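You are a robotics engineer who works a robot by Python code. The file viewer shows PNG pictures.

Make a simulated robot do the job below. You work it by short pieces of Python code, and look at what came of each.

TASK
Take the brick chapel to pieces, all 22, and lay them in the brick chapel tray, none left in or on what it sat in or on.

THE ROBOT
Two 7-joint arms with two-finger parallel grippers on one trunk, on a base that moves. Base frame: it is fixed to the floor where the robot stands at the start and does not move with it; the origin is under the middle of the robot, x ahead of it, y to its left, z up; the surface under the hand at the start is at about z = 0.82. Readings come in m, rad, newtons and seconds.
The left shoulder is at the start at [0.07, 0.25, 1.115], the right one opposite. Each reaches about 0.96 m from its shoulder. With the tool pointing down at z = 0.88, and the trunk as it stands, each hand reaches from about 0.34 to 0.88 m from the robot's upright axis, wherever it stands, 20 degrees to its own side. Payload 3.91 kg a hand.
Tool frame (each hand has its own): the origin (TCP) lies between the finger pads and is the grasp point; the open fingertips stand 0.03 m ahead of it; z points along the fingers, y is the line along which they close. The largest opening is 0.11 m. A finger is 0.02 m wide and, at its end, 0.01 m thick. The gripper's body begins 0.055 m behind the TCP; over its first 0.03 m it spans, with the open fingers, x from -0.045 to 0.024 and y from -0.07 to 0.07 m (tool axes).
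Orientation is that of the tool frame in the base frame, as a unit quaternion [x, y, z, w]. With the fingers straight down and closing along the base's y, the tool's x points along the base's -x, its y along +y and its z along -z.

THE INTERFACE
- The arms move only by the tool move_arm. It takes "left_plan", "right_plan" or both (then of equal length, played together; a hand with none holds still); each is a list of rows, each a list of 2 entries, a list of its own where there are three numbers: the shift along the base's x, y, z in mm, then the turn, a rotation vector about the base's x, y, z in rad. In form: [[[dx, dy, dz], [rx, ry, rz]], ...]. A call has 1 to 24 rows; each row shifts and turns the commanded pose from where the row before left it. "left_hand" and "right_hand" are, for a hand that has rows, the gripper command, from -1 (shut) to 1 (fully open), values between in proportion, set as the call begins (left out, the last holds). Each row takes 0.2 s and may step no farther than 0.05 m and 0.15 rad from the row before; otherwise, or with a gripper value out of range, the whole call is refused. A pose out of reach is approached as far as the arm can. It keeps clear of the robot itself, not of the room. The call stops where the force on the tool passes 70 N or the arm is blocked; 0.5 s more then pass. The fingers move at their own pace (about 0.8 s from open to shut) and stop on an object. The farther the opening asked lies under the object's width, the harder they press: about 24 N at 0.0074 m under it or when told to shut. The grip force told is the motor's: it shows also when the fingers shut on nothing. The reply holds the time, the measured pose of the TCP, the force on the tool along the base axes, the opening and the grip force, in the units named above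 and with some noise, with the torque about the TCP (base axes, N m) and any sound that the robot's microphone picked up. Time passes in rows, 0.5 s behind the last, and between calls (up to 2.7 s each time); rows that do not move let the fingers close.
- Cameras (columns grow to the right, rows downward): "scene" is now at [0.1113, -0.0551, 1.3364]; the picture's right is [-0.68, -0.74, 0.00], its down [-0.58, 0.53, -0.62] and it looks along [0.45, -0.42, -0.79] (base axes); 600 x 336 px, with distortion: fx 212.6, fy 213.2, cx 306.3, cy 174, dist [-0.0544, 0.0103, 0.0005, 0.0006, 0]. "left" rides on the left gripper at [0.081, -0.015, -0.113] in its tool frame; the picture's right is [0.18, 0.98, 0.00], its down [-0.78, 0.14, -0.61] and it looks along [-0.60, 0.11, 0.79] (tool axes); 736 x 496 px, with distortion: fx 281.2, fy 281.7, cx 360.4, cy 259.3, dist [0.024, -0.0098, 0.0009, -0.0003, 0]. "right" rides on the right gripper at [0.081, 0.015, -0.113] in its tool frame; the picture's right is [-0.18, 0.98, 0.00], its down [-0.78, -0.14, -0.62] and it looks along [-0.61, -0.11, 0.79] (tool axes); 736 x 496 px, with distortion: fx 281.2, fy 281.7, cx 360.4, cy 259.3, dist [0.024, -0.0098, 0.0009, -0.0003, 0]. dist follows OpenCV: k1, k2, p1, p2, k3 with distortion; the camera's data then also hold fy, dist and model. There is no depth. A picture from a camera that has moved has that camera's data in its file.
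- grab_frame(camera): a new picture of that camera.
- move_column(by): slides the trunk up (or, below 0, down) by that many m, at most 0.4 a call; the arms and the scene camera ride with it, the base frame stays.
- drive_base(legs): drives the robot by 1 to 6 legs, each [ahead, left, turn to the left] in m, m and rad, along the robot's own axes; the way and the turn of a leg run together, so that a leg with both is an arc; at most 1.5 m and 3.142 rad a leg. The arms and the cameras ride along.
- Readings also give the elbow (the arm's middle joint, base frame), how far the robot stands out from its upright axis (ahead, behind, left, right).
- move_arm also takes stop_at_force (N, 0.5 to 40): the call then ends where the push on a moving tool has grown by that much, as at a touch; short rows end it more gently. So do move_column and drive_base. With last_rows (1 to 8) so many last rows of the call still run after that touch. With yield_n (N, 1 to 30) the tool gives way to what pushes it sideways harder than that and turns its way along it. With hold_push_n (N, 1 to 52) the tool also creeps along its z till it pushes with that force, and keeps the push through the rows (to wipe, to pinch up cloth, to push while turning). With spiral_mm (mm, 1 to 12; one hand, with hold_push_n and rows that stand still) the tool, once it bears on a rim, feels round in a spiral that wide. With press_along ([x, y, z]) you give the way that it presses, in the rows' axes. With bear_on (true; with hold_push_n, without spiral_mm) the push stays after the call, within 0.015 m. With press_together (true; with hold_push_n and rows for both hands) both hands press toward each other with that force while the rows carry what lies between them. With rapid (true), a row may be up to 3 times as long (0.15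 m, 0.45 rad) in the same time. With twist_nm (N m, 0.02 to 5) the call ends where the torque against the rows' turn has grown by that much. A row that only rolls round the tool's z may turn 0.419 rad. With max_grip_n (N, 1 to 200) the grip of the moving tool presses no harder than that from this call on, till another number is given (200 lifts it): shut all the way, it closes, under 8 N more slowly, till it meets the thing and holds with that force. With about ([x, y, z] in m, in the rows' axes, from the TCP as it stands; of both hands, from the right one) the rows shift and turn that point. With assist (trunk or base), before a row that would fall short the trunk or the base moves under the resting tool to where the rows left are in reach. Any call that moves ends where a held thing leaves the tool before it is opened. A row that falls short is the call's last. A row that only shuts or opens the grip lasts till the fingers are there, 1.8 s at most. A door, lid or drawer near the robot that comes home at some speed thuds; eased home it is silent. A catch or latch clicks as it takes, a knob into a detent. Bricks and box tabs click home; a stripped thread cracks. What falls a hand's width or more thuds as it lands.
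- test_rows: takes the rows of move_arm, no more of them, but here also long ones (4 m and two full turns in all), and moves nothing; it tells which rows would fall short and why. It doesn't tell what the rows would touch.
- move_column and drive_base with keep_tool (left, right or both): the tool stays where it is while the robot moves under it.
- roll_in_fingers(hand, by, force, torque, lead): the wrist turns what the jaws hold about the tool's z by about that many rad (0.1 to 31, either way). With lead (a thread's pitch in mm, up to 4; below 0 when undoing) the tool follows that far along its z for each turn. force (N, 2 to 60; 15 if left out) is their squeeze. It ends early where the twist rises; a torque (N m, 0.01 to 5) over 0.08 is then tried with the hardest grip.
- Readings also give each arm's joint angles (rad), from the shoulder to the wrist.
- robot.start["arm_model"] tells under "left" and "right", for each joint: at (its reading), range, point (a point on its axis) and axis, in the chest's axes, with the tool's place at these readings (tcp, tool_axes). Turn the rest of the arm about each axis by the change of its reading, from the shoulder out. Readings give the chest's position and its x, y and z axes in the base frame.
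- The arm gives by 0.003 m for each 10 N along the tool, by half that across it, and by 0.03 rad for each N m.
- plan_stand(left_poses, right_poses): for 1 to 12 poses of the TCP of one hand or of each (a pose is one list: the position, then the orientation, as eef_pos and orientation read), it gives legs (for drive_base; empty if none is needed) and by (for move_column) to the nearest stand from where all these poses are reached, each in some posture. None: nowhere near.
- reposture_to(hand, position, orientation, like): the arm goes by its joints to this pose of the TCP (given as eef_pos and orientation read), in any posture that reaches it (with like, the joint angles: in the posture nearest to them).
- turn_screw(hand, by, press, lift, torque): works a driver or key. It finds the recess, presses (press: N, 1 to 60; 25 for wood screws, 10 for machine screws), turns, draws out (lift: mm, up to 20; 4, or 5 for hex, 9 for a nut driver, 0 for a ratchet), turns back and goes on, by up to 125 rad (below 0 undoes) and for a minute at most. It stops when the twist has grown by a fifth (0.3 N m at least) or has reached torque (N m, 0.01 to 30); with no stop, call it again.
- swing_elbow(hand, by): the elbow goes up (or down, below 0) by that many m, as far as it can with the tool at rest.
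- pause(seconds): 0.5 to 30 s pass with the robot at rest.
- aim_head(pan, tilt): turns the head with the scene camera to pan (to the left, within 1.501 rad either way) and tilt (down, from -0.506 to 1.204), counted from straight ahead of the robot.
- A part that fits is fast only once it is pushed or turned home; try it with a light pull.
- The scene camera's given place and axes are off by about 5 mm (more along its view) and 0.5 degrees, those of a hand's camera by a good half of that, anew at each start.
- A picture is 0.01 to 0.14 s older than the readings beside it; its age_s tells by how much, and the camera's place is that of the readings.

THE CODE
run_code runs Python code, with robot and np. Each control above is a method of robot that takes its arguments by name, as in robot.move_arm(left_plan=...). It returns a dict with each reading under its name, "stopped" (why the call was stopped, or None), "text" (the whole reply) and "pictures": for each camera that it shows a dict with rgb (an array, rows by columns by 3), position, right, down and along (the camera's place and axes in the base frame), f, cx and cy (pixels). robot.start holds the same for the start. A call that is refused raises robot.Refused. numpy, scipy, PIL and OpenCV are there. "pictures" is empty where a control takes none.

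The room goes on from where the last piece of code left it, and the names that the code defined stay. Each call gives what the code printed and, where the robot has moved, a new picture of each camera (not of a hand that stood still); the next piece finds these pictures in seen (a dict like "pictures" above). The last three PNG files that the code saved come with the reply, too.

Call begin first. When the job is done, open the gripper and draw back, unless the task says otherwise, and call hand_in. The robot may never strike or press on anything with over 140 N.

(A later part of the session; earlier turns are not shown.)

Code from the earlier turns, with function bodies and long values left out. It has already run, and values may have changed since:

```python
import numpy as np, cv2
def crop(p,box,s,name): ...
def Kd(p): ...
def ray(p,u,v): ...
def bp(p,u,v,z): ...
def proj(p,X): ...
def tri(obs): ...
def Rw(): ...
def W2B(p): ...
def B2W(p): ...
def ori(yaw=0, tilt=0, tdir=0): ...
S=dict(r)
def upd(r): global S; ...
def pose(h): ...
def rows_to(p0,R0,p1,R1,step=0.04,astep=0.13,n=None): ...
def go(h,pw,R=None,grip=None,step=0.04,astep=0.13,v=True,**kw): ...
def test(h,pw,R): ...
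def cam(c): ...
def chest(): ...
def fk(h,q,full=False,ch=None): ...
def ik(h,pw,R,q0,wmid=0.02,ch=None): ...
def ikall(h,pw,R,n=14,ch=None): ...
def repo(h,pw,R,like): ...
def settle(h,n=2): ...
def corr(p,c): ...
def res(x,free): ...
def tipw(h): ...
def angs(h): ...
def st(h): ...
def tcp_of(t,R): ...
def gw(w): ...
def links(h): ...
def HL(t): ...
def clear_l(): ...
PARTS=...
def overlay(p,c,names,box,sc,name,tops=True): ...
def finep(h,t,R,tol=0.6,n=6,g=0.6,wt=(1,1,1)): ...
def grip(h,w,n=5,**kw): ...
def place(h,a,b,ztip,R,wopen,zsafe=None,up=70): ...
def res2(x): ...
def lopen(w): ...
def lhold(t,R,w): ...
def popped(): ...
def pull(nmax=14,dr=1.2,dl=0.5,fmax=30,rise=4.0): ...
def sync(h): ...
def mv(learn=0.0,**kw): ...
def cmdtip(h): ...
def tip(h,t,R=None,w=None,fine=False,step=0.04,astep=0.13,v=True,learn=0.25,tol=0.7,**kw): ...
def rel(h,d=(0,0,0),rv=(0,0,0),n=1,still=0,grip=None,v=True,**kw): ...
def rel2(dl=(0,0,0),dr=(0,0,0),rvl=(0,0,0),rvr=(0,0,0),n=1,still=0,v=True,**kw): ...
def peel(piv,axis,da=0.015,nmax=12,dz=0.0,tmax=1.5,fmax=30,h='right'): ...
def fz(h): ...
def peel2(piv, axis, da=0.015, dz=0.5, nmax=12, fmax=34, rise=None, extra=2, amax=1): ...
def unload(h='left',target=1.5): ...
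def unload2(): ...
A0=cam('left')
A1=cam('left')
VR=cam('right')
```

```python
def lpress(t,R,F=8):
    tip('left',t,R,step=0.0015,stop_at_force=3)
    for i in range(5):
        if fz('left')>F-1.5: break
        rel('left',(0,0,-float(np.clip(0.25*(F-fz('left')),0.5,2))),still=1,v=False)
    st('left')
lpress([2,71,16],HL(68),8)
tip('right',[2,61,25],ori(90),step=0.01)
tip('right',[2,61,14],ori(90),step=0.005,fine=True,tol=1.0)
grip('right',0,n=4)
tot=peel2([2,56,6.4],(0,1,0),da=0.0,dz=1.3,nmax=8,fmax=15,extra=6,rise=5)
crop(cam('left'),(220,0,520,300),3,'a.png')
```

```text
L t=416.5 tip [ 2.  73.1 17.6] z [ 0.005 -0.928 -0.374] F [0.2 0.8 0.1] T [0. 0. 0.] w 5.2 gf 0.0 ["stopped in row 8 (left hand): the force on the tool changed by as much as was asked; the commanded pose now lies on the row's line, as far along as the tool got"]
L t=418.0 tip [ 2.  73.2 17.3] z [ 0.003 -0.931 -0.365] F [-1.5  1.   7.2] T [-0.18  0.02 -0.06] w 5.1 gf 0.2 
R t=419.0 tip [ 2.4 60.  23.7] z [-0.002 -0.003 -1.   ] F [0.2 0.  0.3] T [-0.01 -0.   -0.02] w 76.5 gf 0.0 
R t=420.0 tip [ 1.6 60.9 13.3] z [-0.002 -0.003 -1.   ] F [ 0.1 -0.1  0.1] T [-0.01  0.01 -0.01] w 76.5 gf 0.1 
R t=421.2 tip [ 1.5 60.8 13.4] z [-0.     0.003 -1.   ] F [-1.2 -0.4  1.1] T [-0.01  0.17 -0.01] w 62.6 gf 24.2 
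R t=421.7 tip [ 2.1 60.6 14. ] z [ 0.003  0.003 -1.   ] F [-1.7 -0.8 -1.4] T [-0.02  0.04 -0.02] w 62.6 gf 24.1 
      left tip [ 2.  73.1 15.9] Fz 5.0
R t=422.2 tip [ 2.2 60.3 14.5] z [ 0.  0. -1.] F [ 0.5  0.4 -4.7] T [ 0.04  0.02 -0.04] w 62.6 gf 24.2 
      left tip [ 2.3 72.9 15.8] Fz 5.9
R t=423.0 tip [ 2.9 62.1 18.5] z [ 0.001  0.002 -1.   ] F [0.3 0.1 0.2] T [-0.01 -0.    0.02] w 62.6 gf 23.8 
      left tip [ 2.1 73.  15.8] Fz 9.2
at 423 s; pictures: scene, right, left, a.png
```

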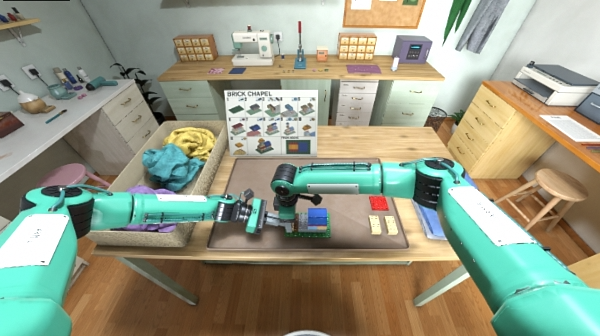

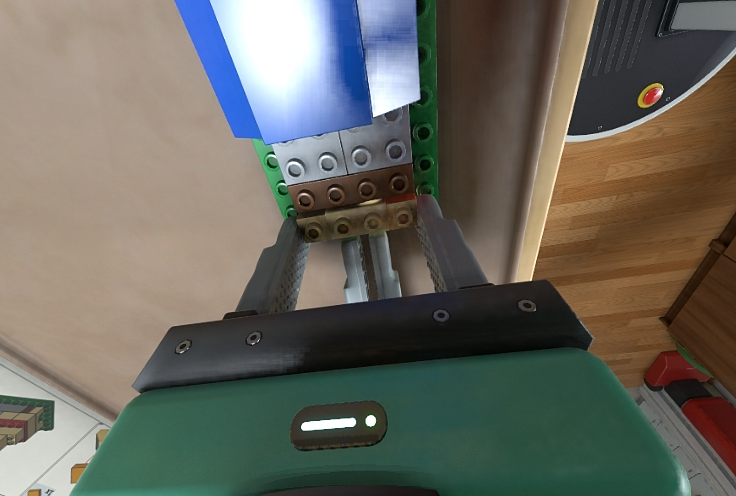

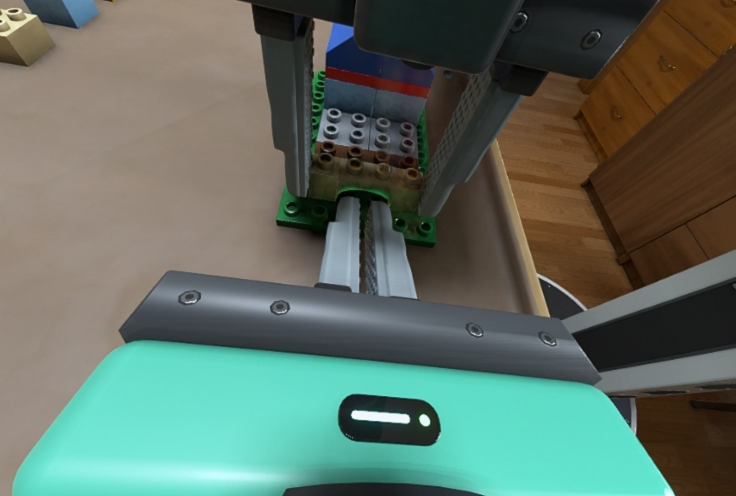

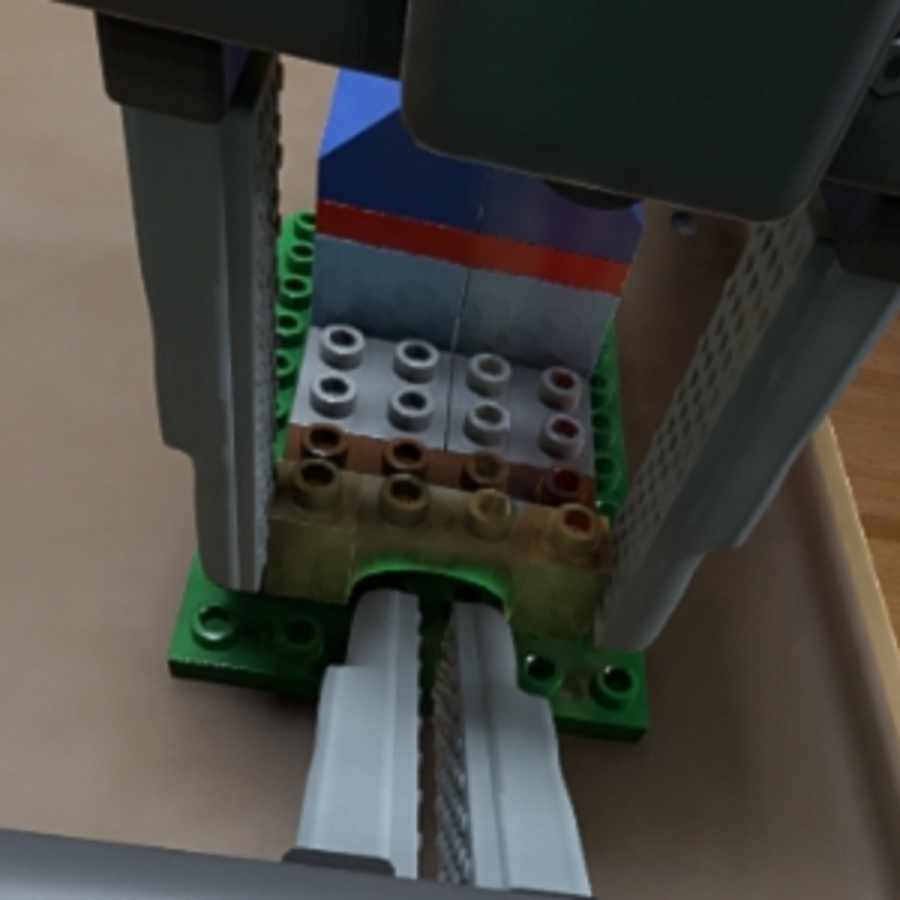

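```python
rel('right',(0,0.5,20),n=4)
place('right',0,-195,7,ori(90),76,zsafe=115)
unload('left',0); sync('left')
tip('left',[2,73,24],HL(68),step=0.004,v=False)
tip('left',[2,56,24],HL(68),step=0.006,fine=True,tol=1.0)
lpress([2,55.5,16],HL(68),12)
tip('right',[1,-150,115],ori(90),v=False)
tip('right',[2,45,115],ori(90),w=76)
tip('right',[2,44.5,40],ori(90),step=0.02,fine=True,tol=1.2)
VR=cam('right'); overlay(VR,'right',['plate','brown','gA'],(220,40,520,320),4,'a.png')
```

```text
R t=424.0 tip [ 0.8 61.1 38.8] z [ 0.001  0.002 -1.   ] F [ 0.3  0.3 -0.2] T [-0.02 -0.02  0.  ] w 62.6 gf 23.6 
R t=429.7 tip [  -0.2 -194.8   13.9] z [ 0.  0. -1.] F [-0.9 -0.3 -1.1] T [ 0.01  0.01 -0.05] w 62.6 gf 24.4 
R t=431.3 tip [   0.3 -195.2    7.3] z [ 0.003  0.003 -1.   ] F [-0.2 -0.2 -0.9] T [-0.01  0.02  0.01] w 62.6 gf 23.9 ["stopped in row 6 (right hand): the force on the tool changed by as much as was asked; the commanded pose now lies on the row's line, as far along as the tool got"]
R t=432.2 tip [  -0.8 -195.8    6.3] z [ 0.  0. -1.] F [ 0.7  0.7 -0.3] T [ 0.    0.   -0.05] w 76.5 gf 0.0 
R t=433.9 tip [  -2.  -195.2   70. ] z [-0.001 -0.007 -1.   ] F [-0.5 -0.  -0.4] T [ 0.01 -0.02  0.01] w 76.5 gf 0.1 
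L t=433.9 tip [ 1.7 72.9 15.8] z [ 0.004 -0.93  -0.369] F [-1.3  1.1  0.4] T [ 0.    0.   -0.01] w 5.9 gf 0.1 
L t=438.5 tip [ 1.5 56.3 24.2] z [-0.008 -0.927 -0.375] F [ 0.6 -0.3  0.3] T [-0.02  0.01  0.  ] w 5.9 gf 0.0 
L t=440.3 tip [ 2.5 55.5 19.1] z [-0.    -0.927 -0.376] F [-0.8  0.   1. ] T [0.   0.04 0.01] w 5.9 gf 0.0 ["stopped in row 6 (left hand): the force on the tool changed by as much as was asked; the commanded pose now lies on the row's line, as far along as the tool got"]
L t=443.2 tip [ 1.3 57.9 16.5] z [ 0.002 -0.93  -0.368] F [-0.7  2.8 10.4] T [-0.17  0.01 -0.01] w 5.9 gf 0.2 
R t=445.7 tip [  1.8  46.6 115.4] z [-0.   -0.01 -1.  ] F [-0.2 -1.3  0.4] T [ 0.02 -0.01  0.03] w 76.5 gf 0.0 
R t=447.6 tip [ 1.9 45.6 39.7] z [-0.004  0.001 -1.   ] F [ 0.7 -0.3  0.4] T [-0.    0.01 -0.01] w 76.5 gf 0.0
at 448 s; pictures: scene, right, left, a.png
```

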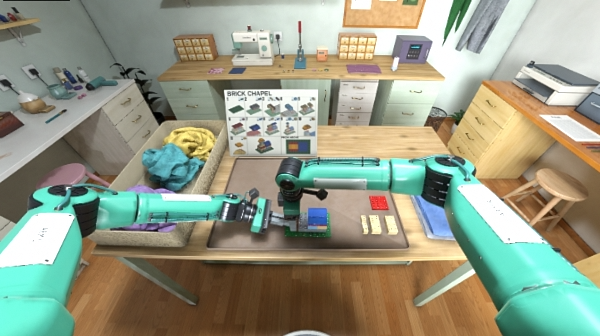

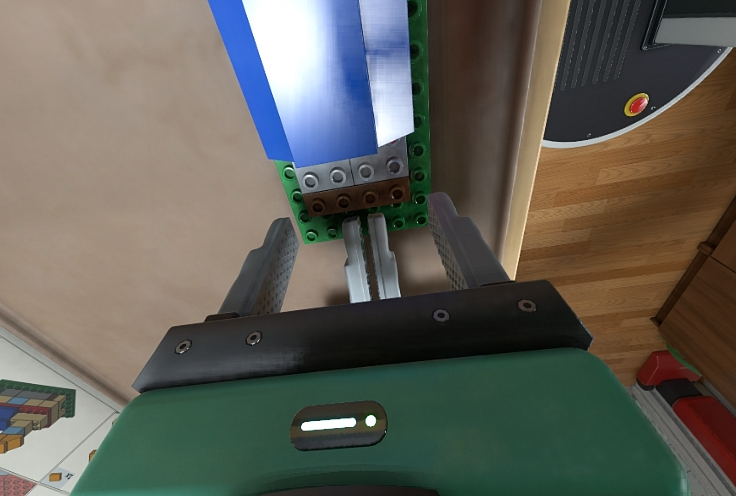

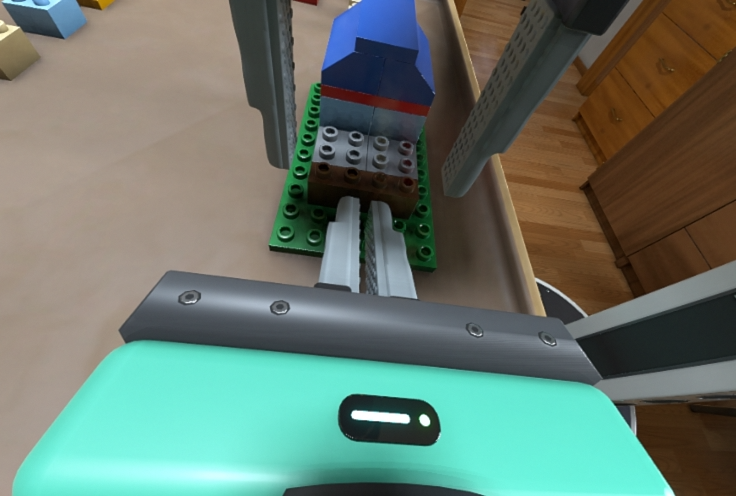

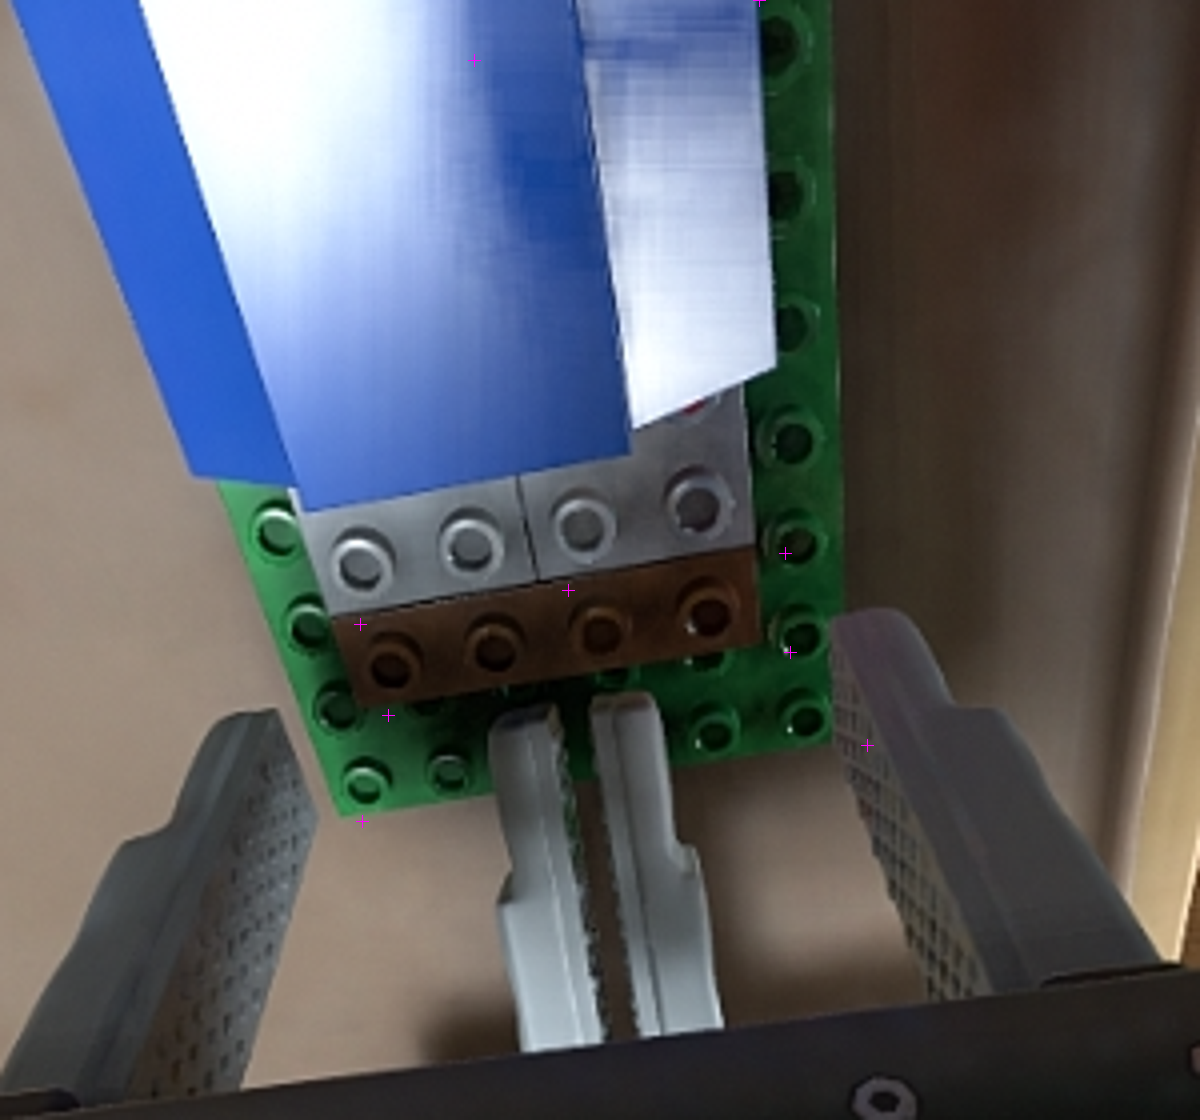

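```python
tip('right',[3,42.5,14],ori(90),step=0.006,fine=True,tol=1.0)
grip('right',0,n=4)
tot=peel2([3,40,6.4],(0,1,0),da=0.0,dz=1.3,nmax=10,fmax=20,extra=10,rise=5)
crop(cam('left'),(220,0,520,300),3,'a.png')
```

```text
R t=449.6 tip [ 3.  42.6 13.2] z [-0.004  0.001 -1.   ] F [ 0.3 -0.4 -0.5] T [0.02 0.01 0.01] w 76.5 gf 0.1 
R t=450.8 tip [ 2.8 42.1 12.8] z [ 0.    -0.003 -1.   ] F [-2.5  0.5  0.1] T [ 0.03 -0.    0.02] w 62.6 gf 24.2 
R t=451.3 tip [ 2.8 42.  12.8] z [-0.001 -0.004 -1.   ] F [-1.6  0.4 -2.2] T [ 0.02  0.   -0.04] w 62.6 gf 24.2 
      left tip [ 1.6 57.7 16.6] Fz 12.3
R t=451.8 tip [ 3.  42.  12.8] z [ 0.    -0.003 -1.   ] F [-2.6  0.3 -5.6] T [ 0.02  0.   -0.05] w 62.6 gf 24.0 
      left tip [ 1.5 57.7 16.5] Fz 12.0
R t=452.3 tip [ 2.4 40.5 16.1] z [-0.002 -0.003 -1.   ] F [-2.   1.8 -8.2] T [0.07 0.09 0.06] w 62.6 gf 23.8 ['heard: pop']
      left tip [ 1.6 57.7 16.6] Fz 14.8
R t=453.5 tip [ 2.2 42.7 20.1] z [-0.001 -0.004 -1.   ] F [0.2 0.3 0.5] T [-0.    0.02  0.04] w 62.6 gf 23.7 
      left tip [ 2.1 56.5 17.4] Fz 18.0
at 454 s; pictures: scene, right, a.png
```

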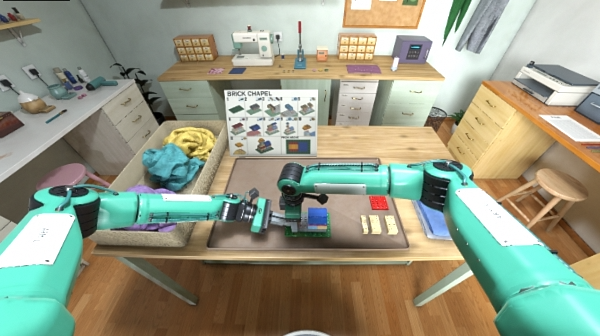

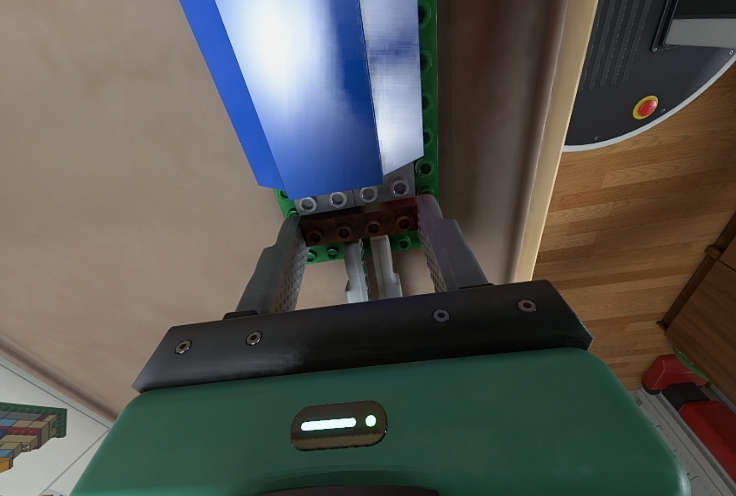

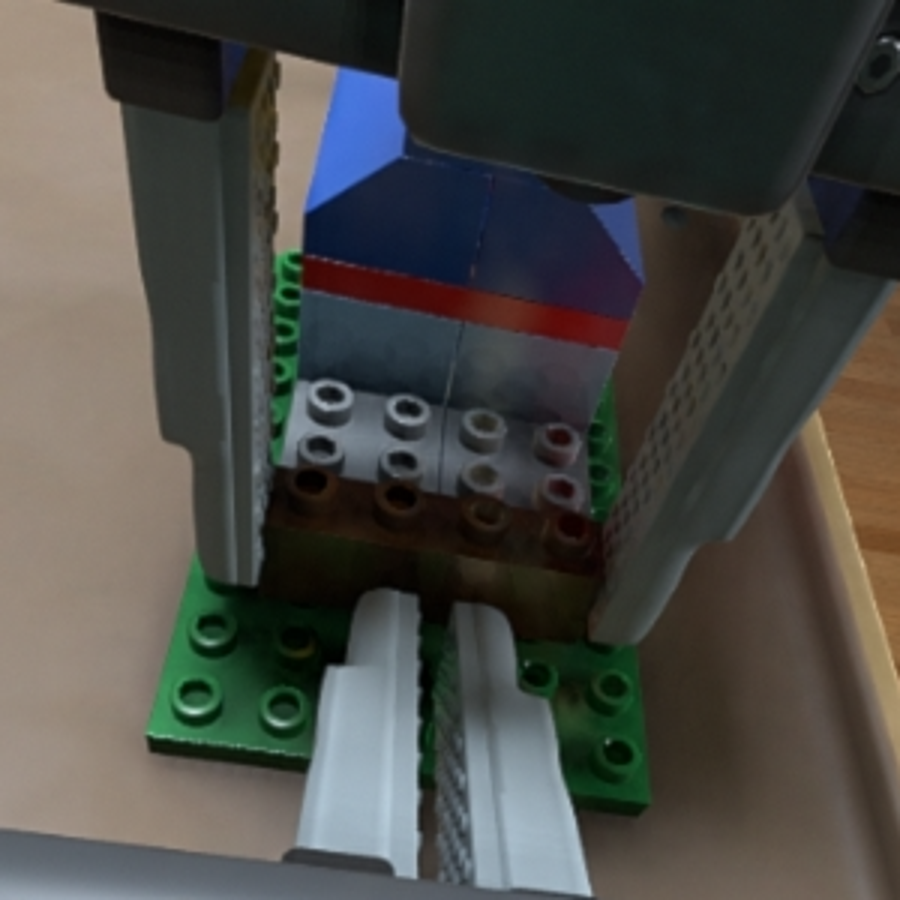

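```python
rel('right',(0,0.5,22),n=4)
unload('left',0)
place('right',0,-160,6.5,ori(90),76,zsafe=115,up=115)
sync('left')
tip('left',[2,62,35],HL(68),step=0.005,v=False)
tip('left',[2,150,130],HL(50),step=0.025); clear_l()
tip('right',[-10,-34,125],ori(0),w=90)
tip('right',[-10,-34,125],ori(0),fine=True,tol=1.5); links('right')
VR=cam('right'); overlay(VR,'right',['plate','bT','gA'],(180,0,560,280),4,'a.png')
```

```text
R t=454.6 tip [ 3.6 43.3 41. ] z [ 0.002 -0.004 -1.   ] F [-0.7 -0.2 -0.6] T [ 0.    0.03 -0.01] w 62.6 gf 23.7 
L t=457.4 tip [ 3.  56.4 17.1] z [ 0.002 -0.927 -0.374] F [0.2 1.4 0.1] T [ 0.05  0.02 -0.05] w 5.9 gf 0.0 
R t=462.3 tip [  -1.5 -161.    13.7] z [ 0.  0. -1.] F [ 0.5  0.1 -1.1] T [ 0.02 -0.05  0.01] w 62.6 gf 23.9 
R t=463.9 tip [  -0.3 -160.7    6.4] z [ 0.  0. -1.] F [ 0.6 -0.5 -0.3] T [-0.04 -0.01  0.01] w 62.6 gf 23.9 ["stopped in row 6 (right hand): the force on the tool changed by as much as was asked; the commanded pose now lies on the row's line, as far along as the tool got"]
R t=464.9 tip [   0.2 -161.9    7.5] z [-0.001 -0.002 -1.   ] F [ 0.4 -0.1  0.2] T [ 0.01 -0.03 -0.02] w 76.6 gf 0.0 
R t=467.0 tip [   2.1 -161.7  115.7] z [ 0.    -0.003 -1.   ] F [0.1 0.6 0.3] T [ 0.04 -0.02 -0.03] w 76.6 gf 0.0 
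L t=470.9 tip [  2.2 149.7 129.8] z [ 0.001 -0.77  -0.638] F [0.  1.1 0.3] T [ 0.   -0.02  0.  ] w 5.3 gf 0.0 
  left elbow [-205.  544.  489.] wrist [ -3. 321. 273.] forearm at b=410 [-84. 410. 359.] q [1.798, 0.857, -2.353, 1.836, -0.34, 0.525, -1.658]
R t=474.2 tip [-10.6 -31.9 126.1] z [-0.006 -0.005 -1.   ] F [-0.8 -0.6 -0.5] T [0.03 0.02 0.  ] w 89.7 gf 0.1 
R t=476.8 tip [ -8.7 -33.7 125. ] z [ 0.002  0.002 -1.   ] F [ 0.   0.8 -0.4] T [ 0.01 -0.02  0.01] w 89.7 gf 0.1 
right q [1.285, 0.426, -1.489, 1.817, 1.304, -1.593, 1.4] elbow [ -94. -394.  344.] wrist [-12. -33. 348.]
at 477 s; pictures: scene, right, left, a.png
```

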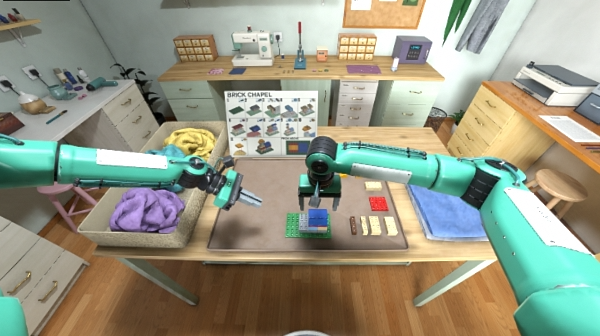

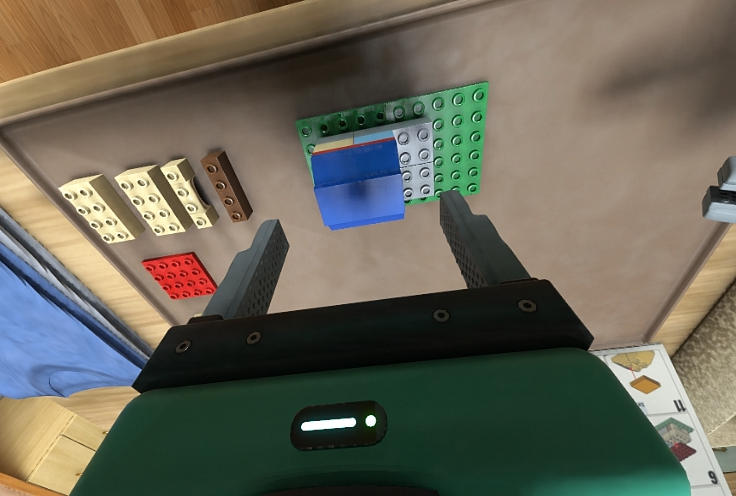

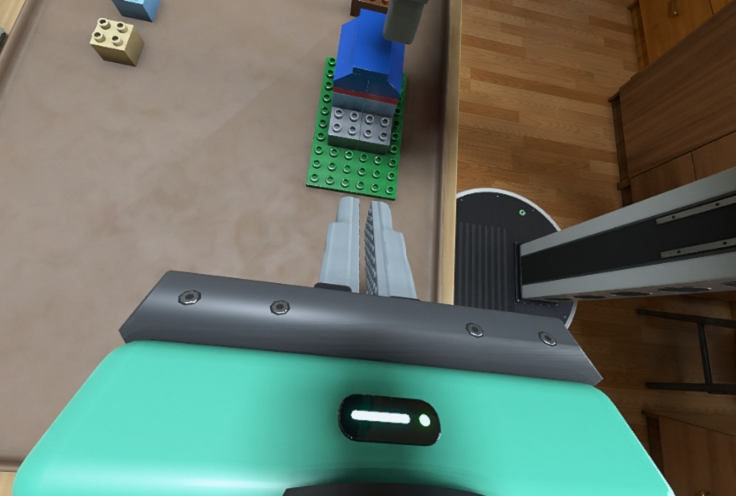

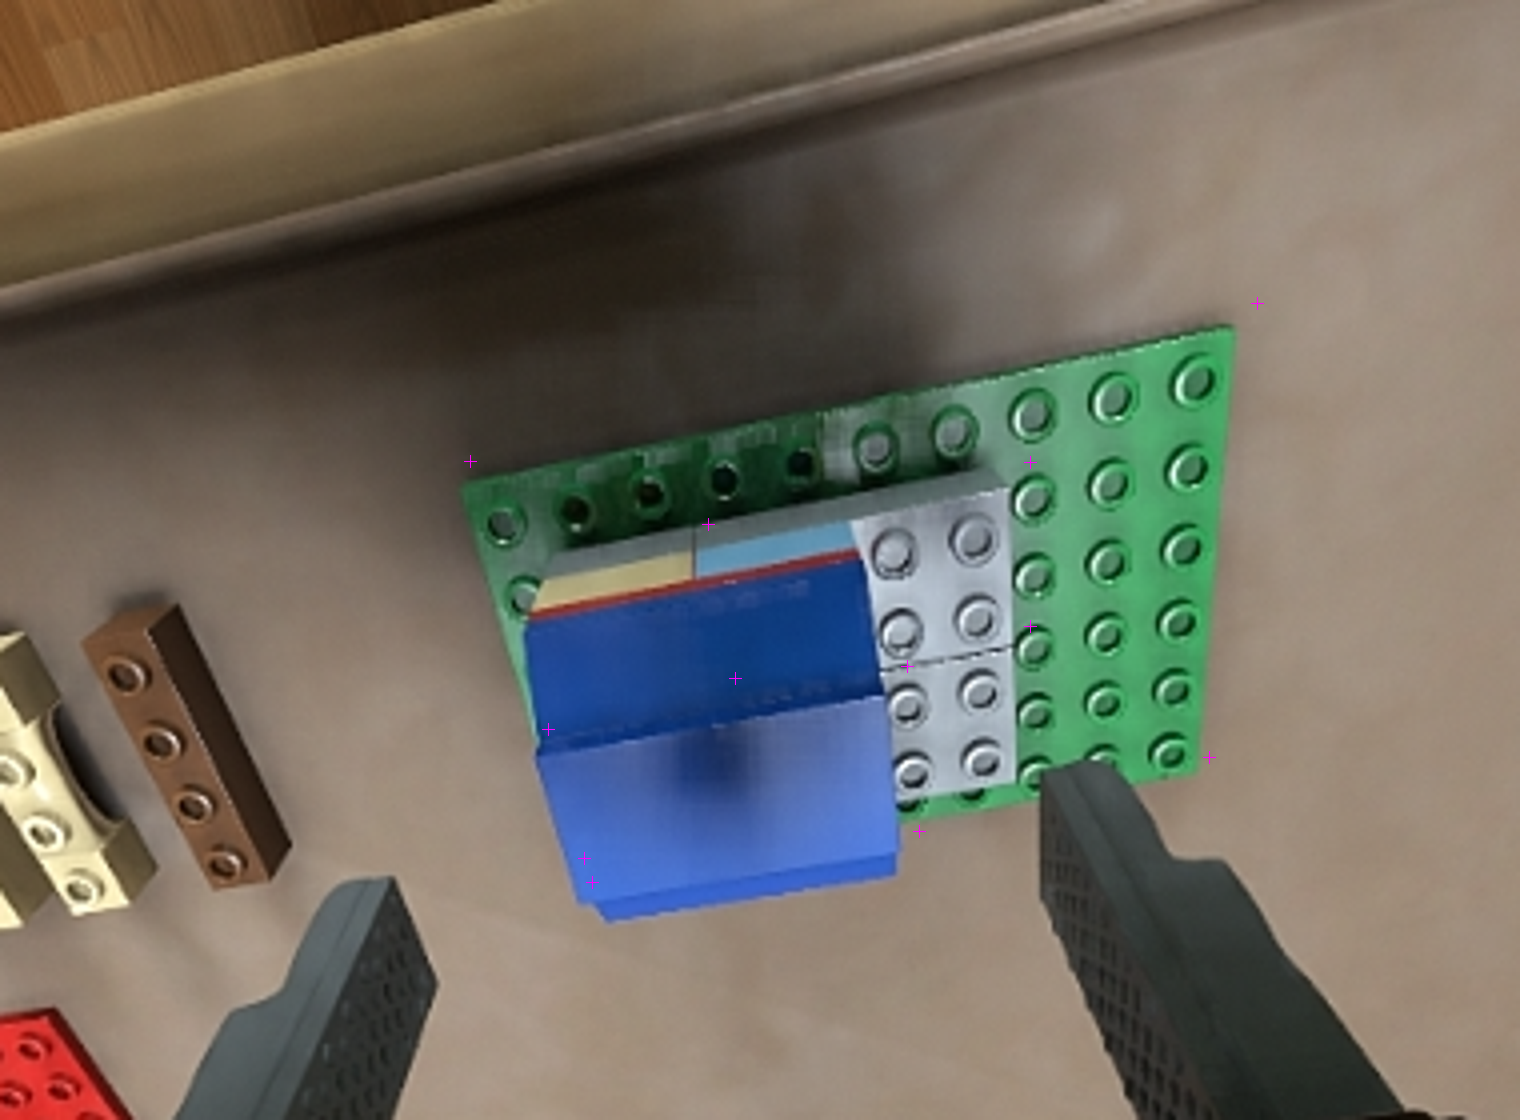

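```python
tip('right',[4,-35,90],ori(0),w=84,step=0.02,fine=True,tol=1.2)
tip('right',[4,-35,45],ori(0),step=0.01)
tip('right',[4,-35,34.5],ori(0),step=0.003,stop_at_force=3)
grip('right',0,n=4)
tip('right',[4,-33,62],ori(0),step=0.007)
A0=cam('left'); crop(A0,(220,0,520,300),3,'a.png')
tip('right',[-20,0,62],ori(90),astep=0.09)
tip('right',[0,32,62],ori(179.9),astep=0.09)
tip('right',[0,32,40],ori(180),step=0.007,fine=True,tol=0.8)
tip('right',[0,32,31],ori(180),step=0.0015,stop_at_force=3)
grip('right',82,n=3)
tip('right',[0,32,100],ori(180),step=0.012)
tip('right',[15,20,125],ori(180),fine=True,tol=1.5)
PARTS.update(gC=(-32,32,32,64,6.4,25.6),t3=(-32,32,32,64,25.6,44.8),lbN=(-32,0,0,32,25.6,44.8),lbF=(0,32,0,32,25.6,44.8),rR=(-32,32,0,64,44.8,51.2),bN=(-32,0,0,64,51.2,70.4),bF=(0,32,0,64,51.2,70.4),bT=(-16,16,0,64,70.4,76.8))
VR=cam('right'); overlay(VR,'right',['plate','bT','gB'],(180,0,560,280),4,'b.png')
```

```text
R t=478.0 tip [  3.  -34.8  90. ] z [-0.002 -0.002 -1.   ] F [-0.4 -0.2  0.5] T [-0.04 -0.01  0.01] w 83.6 gf 0.0 
R t=479.5 tip [  4.4 -35.6  44.3] z [-0.002 -0.002 -1.   ] F [-0.6 -0.1 -0.4] T [ 0.03 -0.    0.01] w 83.6 gf 0.1 
R t=480.6 tip [  4.2 -34.9  33.9] z [-0.004 -0.002 -1.   ] F [ 0.3 -0.2 -0.4] T [-0.04  0.   -0.01] w 83.6 gf 0.1 
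R t=482.0 tip [  4.3 -34.9  34.1] z [ 0.006  0.001 -1.   ] F [-0.2 -1.6  0.1] T [-0.15 -0.05 -0.06] w 63.6 gf 23.9 
R t=483.2 tip [  4.6 -32.7  62.3] z [ 0.004  0.    -1.   ] F [-0.5  0.2 -1.5] T [-0.02  0.01 -0.01] w 63.6 gf 24.1 
R t=487.2 tip [-20.7   0.6  61.7] z [-0.003  0.005 -1.   ] F [ 0.3  0.1 -1. ] T [0.01 0.   0.  ] w 63.6 gf 23.9 
R t=491.2 tip [ 0.  32.3 62.1] z [-0.006 -0.005 -1.   ] F [-0.3 -0.2 -0.6] T [ 0.01 -0.01  0.02] w 63.6 gf 23.8 
R t=492.9 tip [ 0.3 31.5 39.5] z [ 0.002  0.    -1.   ] F [ 0.3  0.5 -0.5] T [ 0.03  0.01 -0.03] w 63.6 gf 24.2 
R t=494.7 tip [-0.2 32.3 33.8] z [ 0.002  0.002 -1.   ] F [-0.2 -0.   0.6] T [0.07 0.05 0.04] w 63.6 gf 24.5 ["stopped in row 6 (right hand): the force on the tool changed by as much as was asked; the commanded pose now lies on the row's line, as far along as the tool got"]
R t=495.6 tip [-0.5 32.4 35.9] z [-0.002  0.002 -1.   ] F [-0.6  1.1 -0.6] T [ 0.02  0.03 -0.01] w 81.3 gf 0.1 
R t=497.2 tip [  0.4  32.6 100.5] z [-0.002 -0.    -1.   ] F [0.2 0.6 0.3] T [0.01 0.02 0.  ] w 81.3 gf 0.1 
R t=497.9 tip [ 14.6  20.5 125.9] z [-0.004  0.002 -1.   ] F [-0.7  0.3 -0.3] T [0.02 0.02 0.  ] w 81.3 gf 0.1
at 498 s; pictures: scene, right, a.png, b.png
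```

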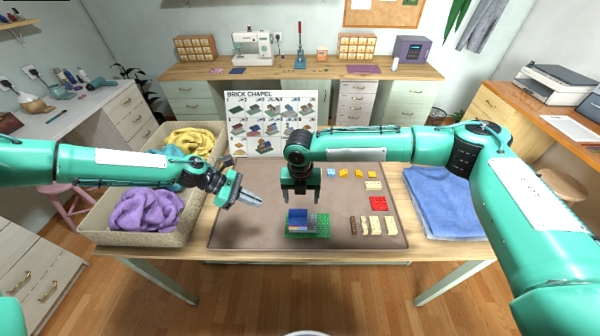

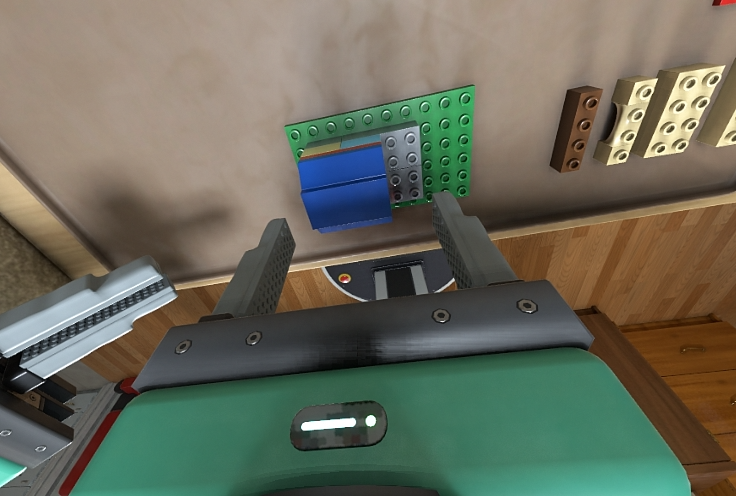

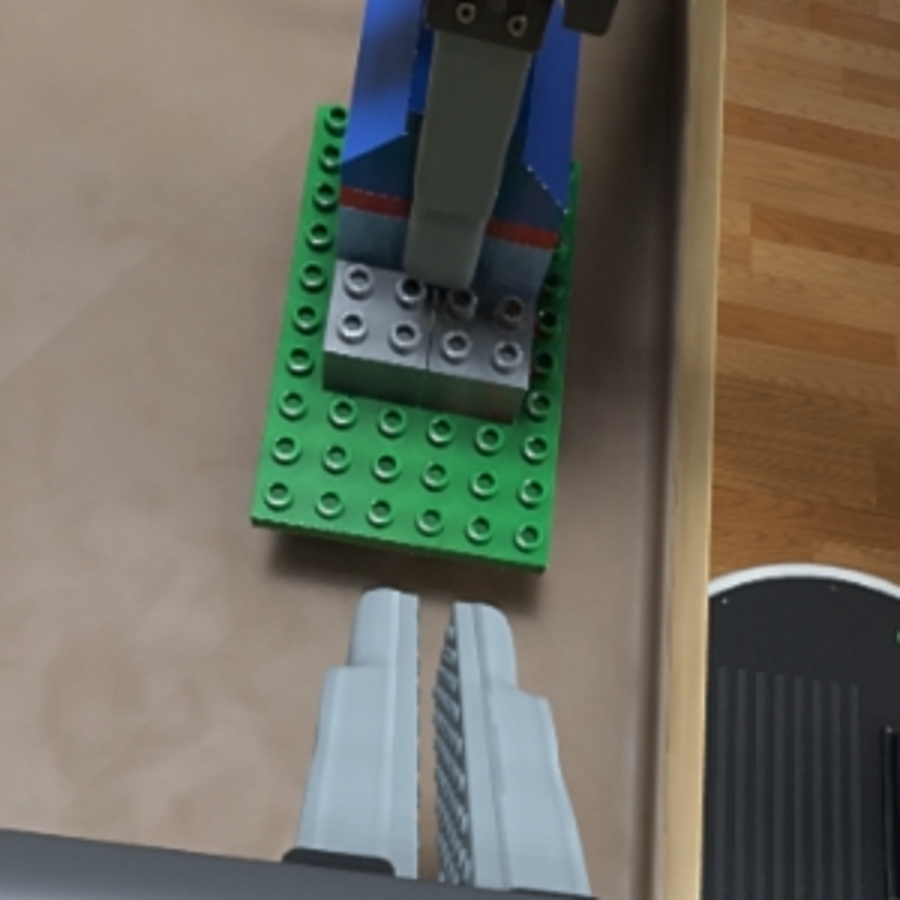

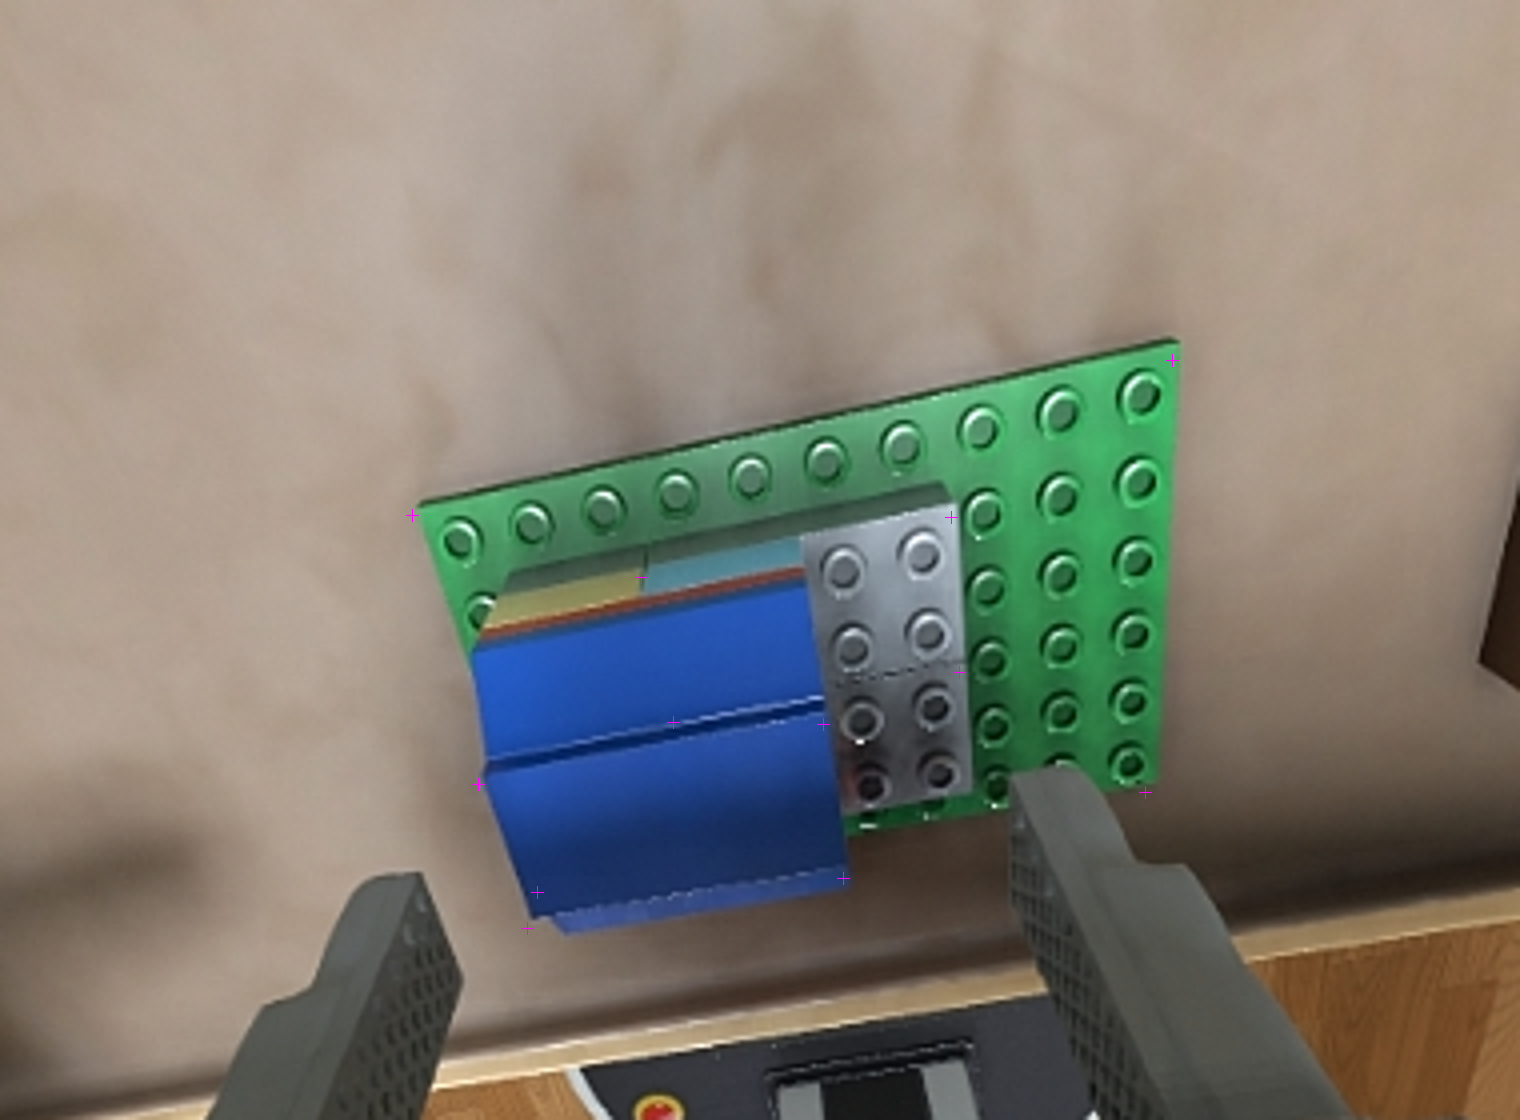

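```python
tip('right',[1,0,140],ori(90),w=46)
tip('left',[1,120,70],HL(68),w=84,step=0.025,v=False)
tip('left',[1,60,40],HL(70),step=0.015,v=False)
tip('left',[1,20,30],HL(70),step=0.008,fine=True,tol=1.0); clear_l()
grip('left',70,n=2,v=False); grip('left',0,n=4)
tip('right',[1,31,120],ori(90),v=False)
tip('right',[1,31,82],ori(90),step=0.015,fine=True,tol=1.0)
VR=cam('right'); overlay(VR,'right',['plate','bT','gB'],(220,0,520,300),4,'b.png')
tip('right',[1,31,71.5],ori(90),step=0.004,fine=True,tol=0.7)
crop(cam('left'),(220,0,520,300),3,'a.png')
```

```text
R t=500.8 tip [  0.6  -0.3 138.9] z [-0.003 -0.    -1.   ] F [-0.3 -0.3 -0.5] T [-0.02 -0.    0.02] w 46.4 gf 0.0 
L t=505.2 tip [ 1.1 19.6 30.6] z [ 0.002 -0.941 -0.339] F [-0.2 -0.2 -0.5] T [-0.02  0.03  0.  ] w 84.2 gf 0.0 
  left elbow [-179.  487.  306.] wrist [ -1. 229. 107.] forearm at b=410 [-126.  410.  246.] q [1.14, 0.675, -1.869, 1.56, -0.122, 0.525, -2.079]
L t=507.1 tip [ 1.3 19.3 30.5] z [ 0.005 -0.941 -0.338] F [-0.   0.2 -0.1] T [-0.03 -0.12  0.03] w 63.4 gf 23.7 
R t=509.0 tip [ 1.7 31.3 82.3] z [-0.004  0.001 -1.   ] F [ 0.2 -0.2 -0.2] T [0.02 0.02 0.  ] w 46.4 gf 0.0 
R t=510.0 tip [ 1.  30.9 71.4] z [-0.001 -0.002 -1.   ] F [ 0.7  0.2 -0.8] T [0.04 0.01 0.01] w 46.4 gf 0.0
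at 510 s; pictures: scene, right, left, b.png, a.png
```

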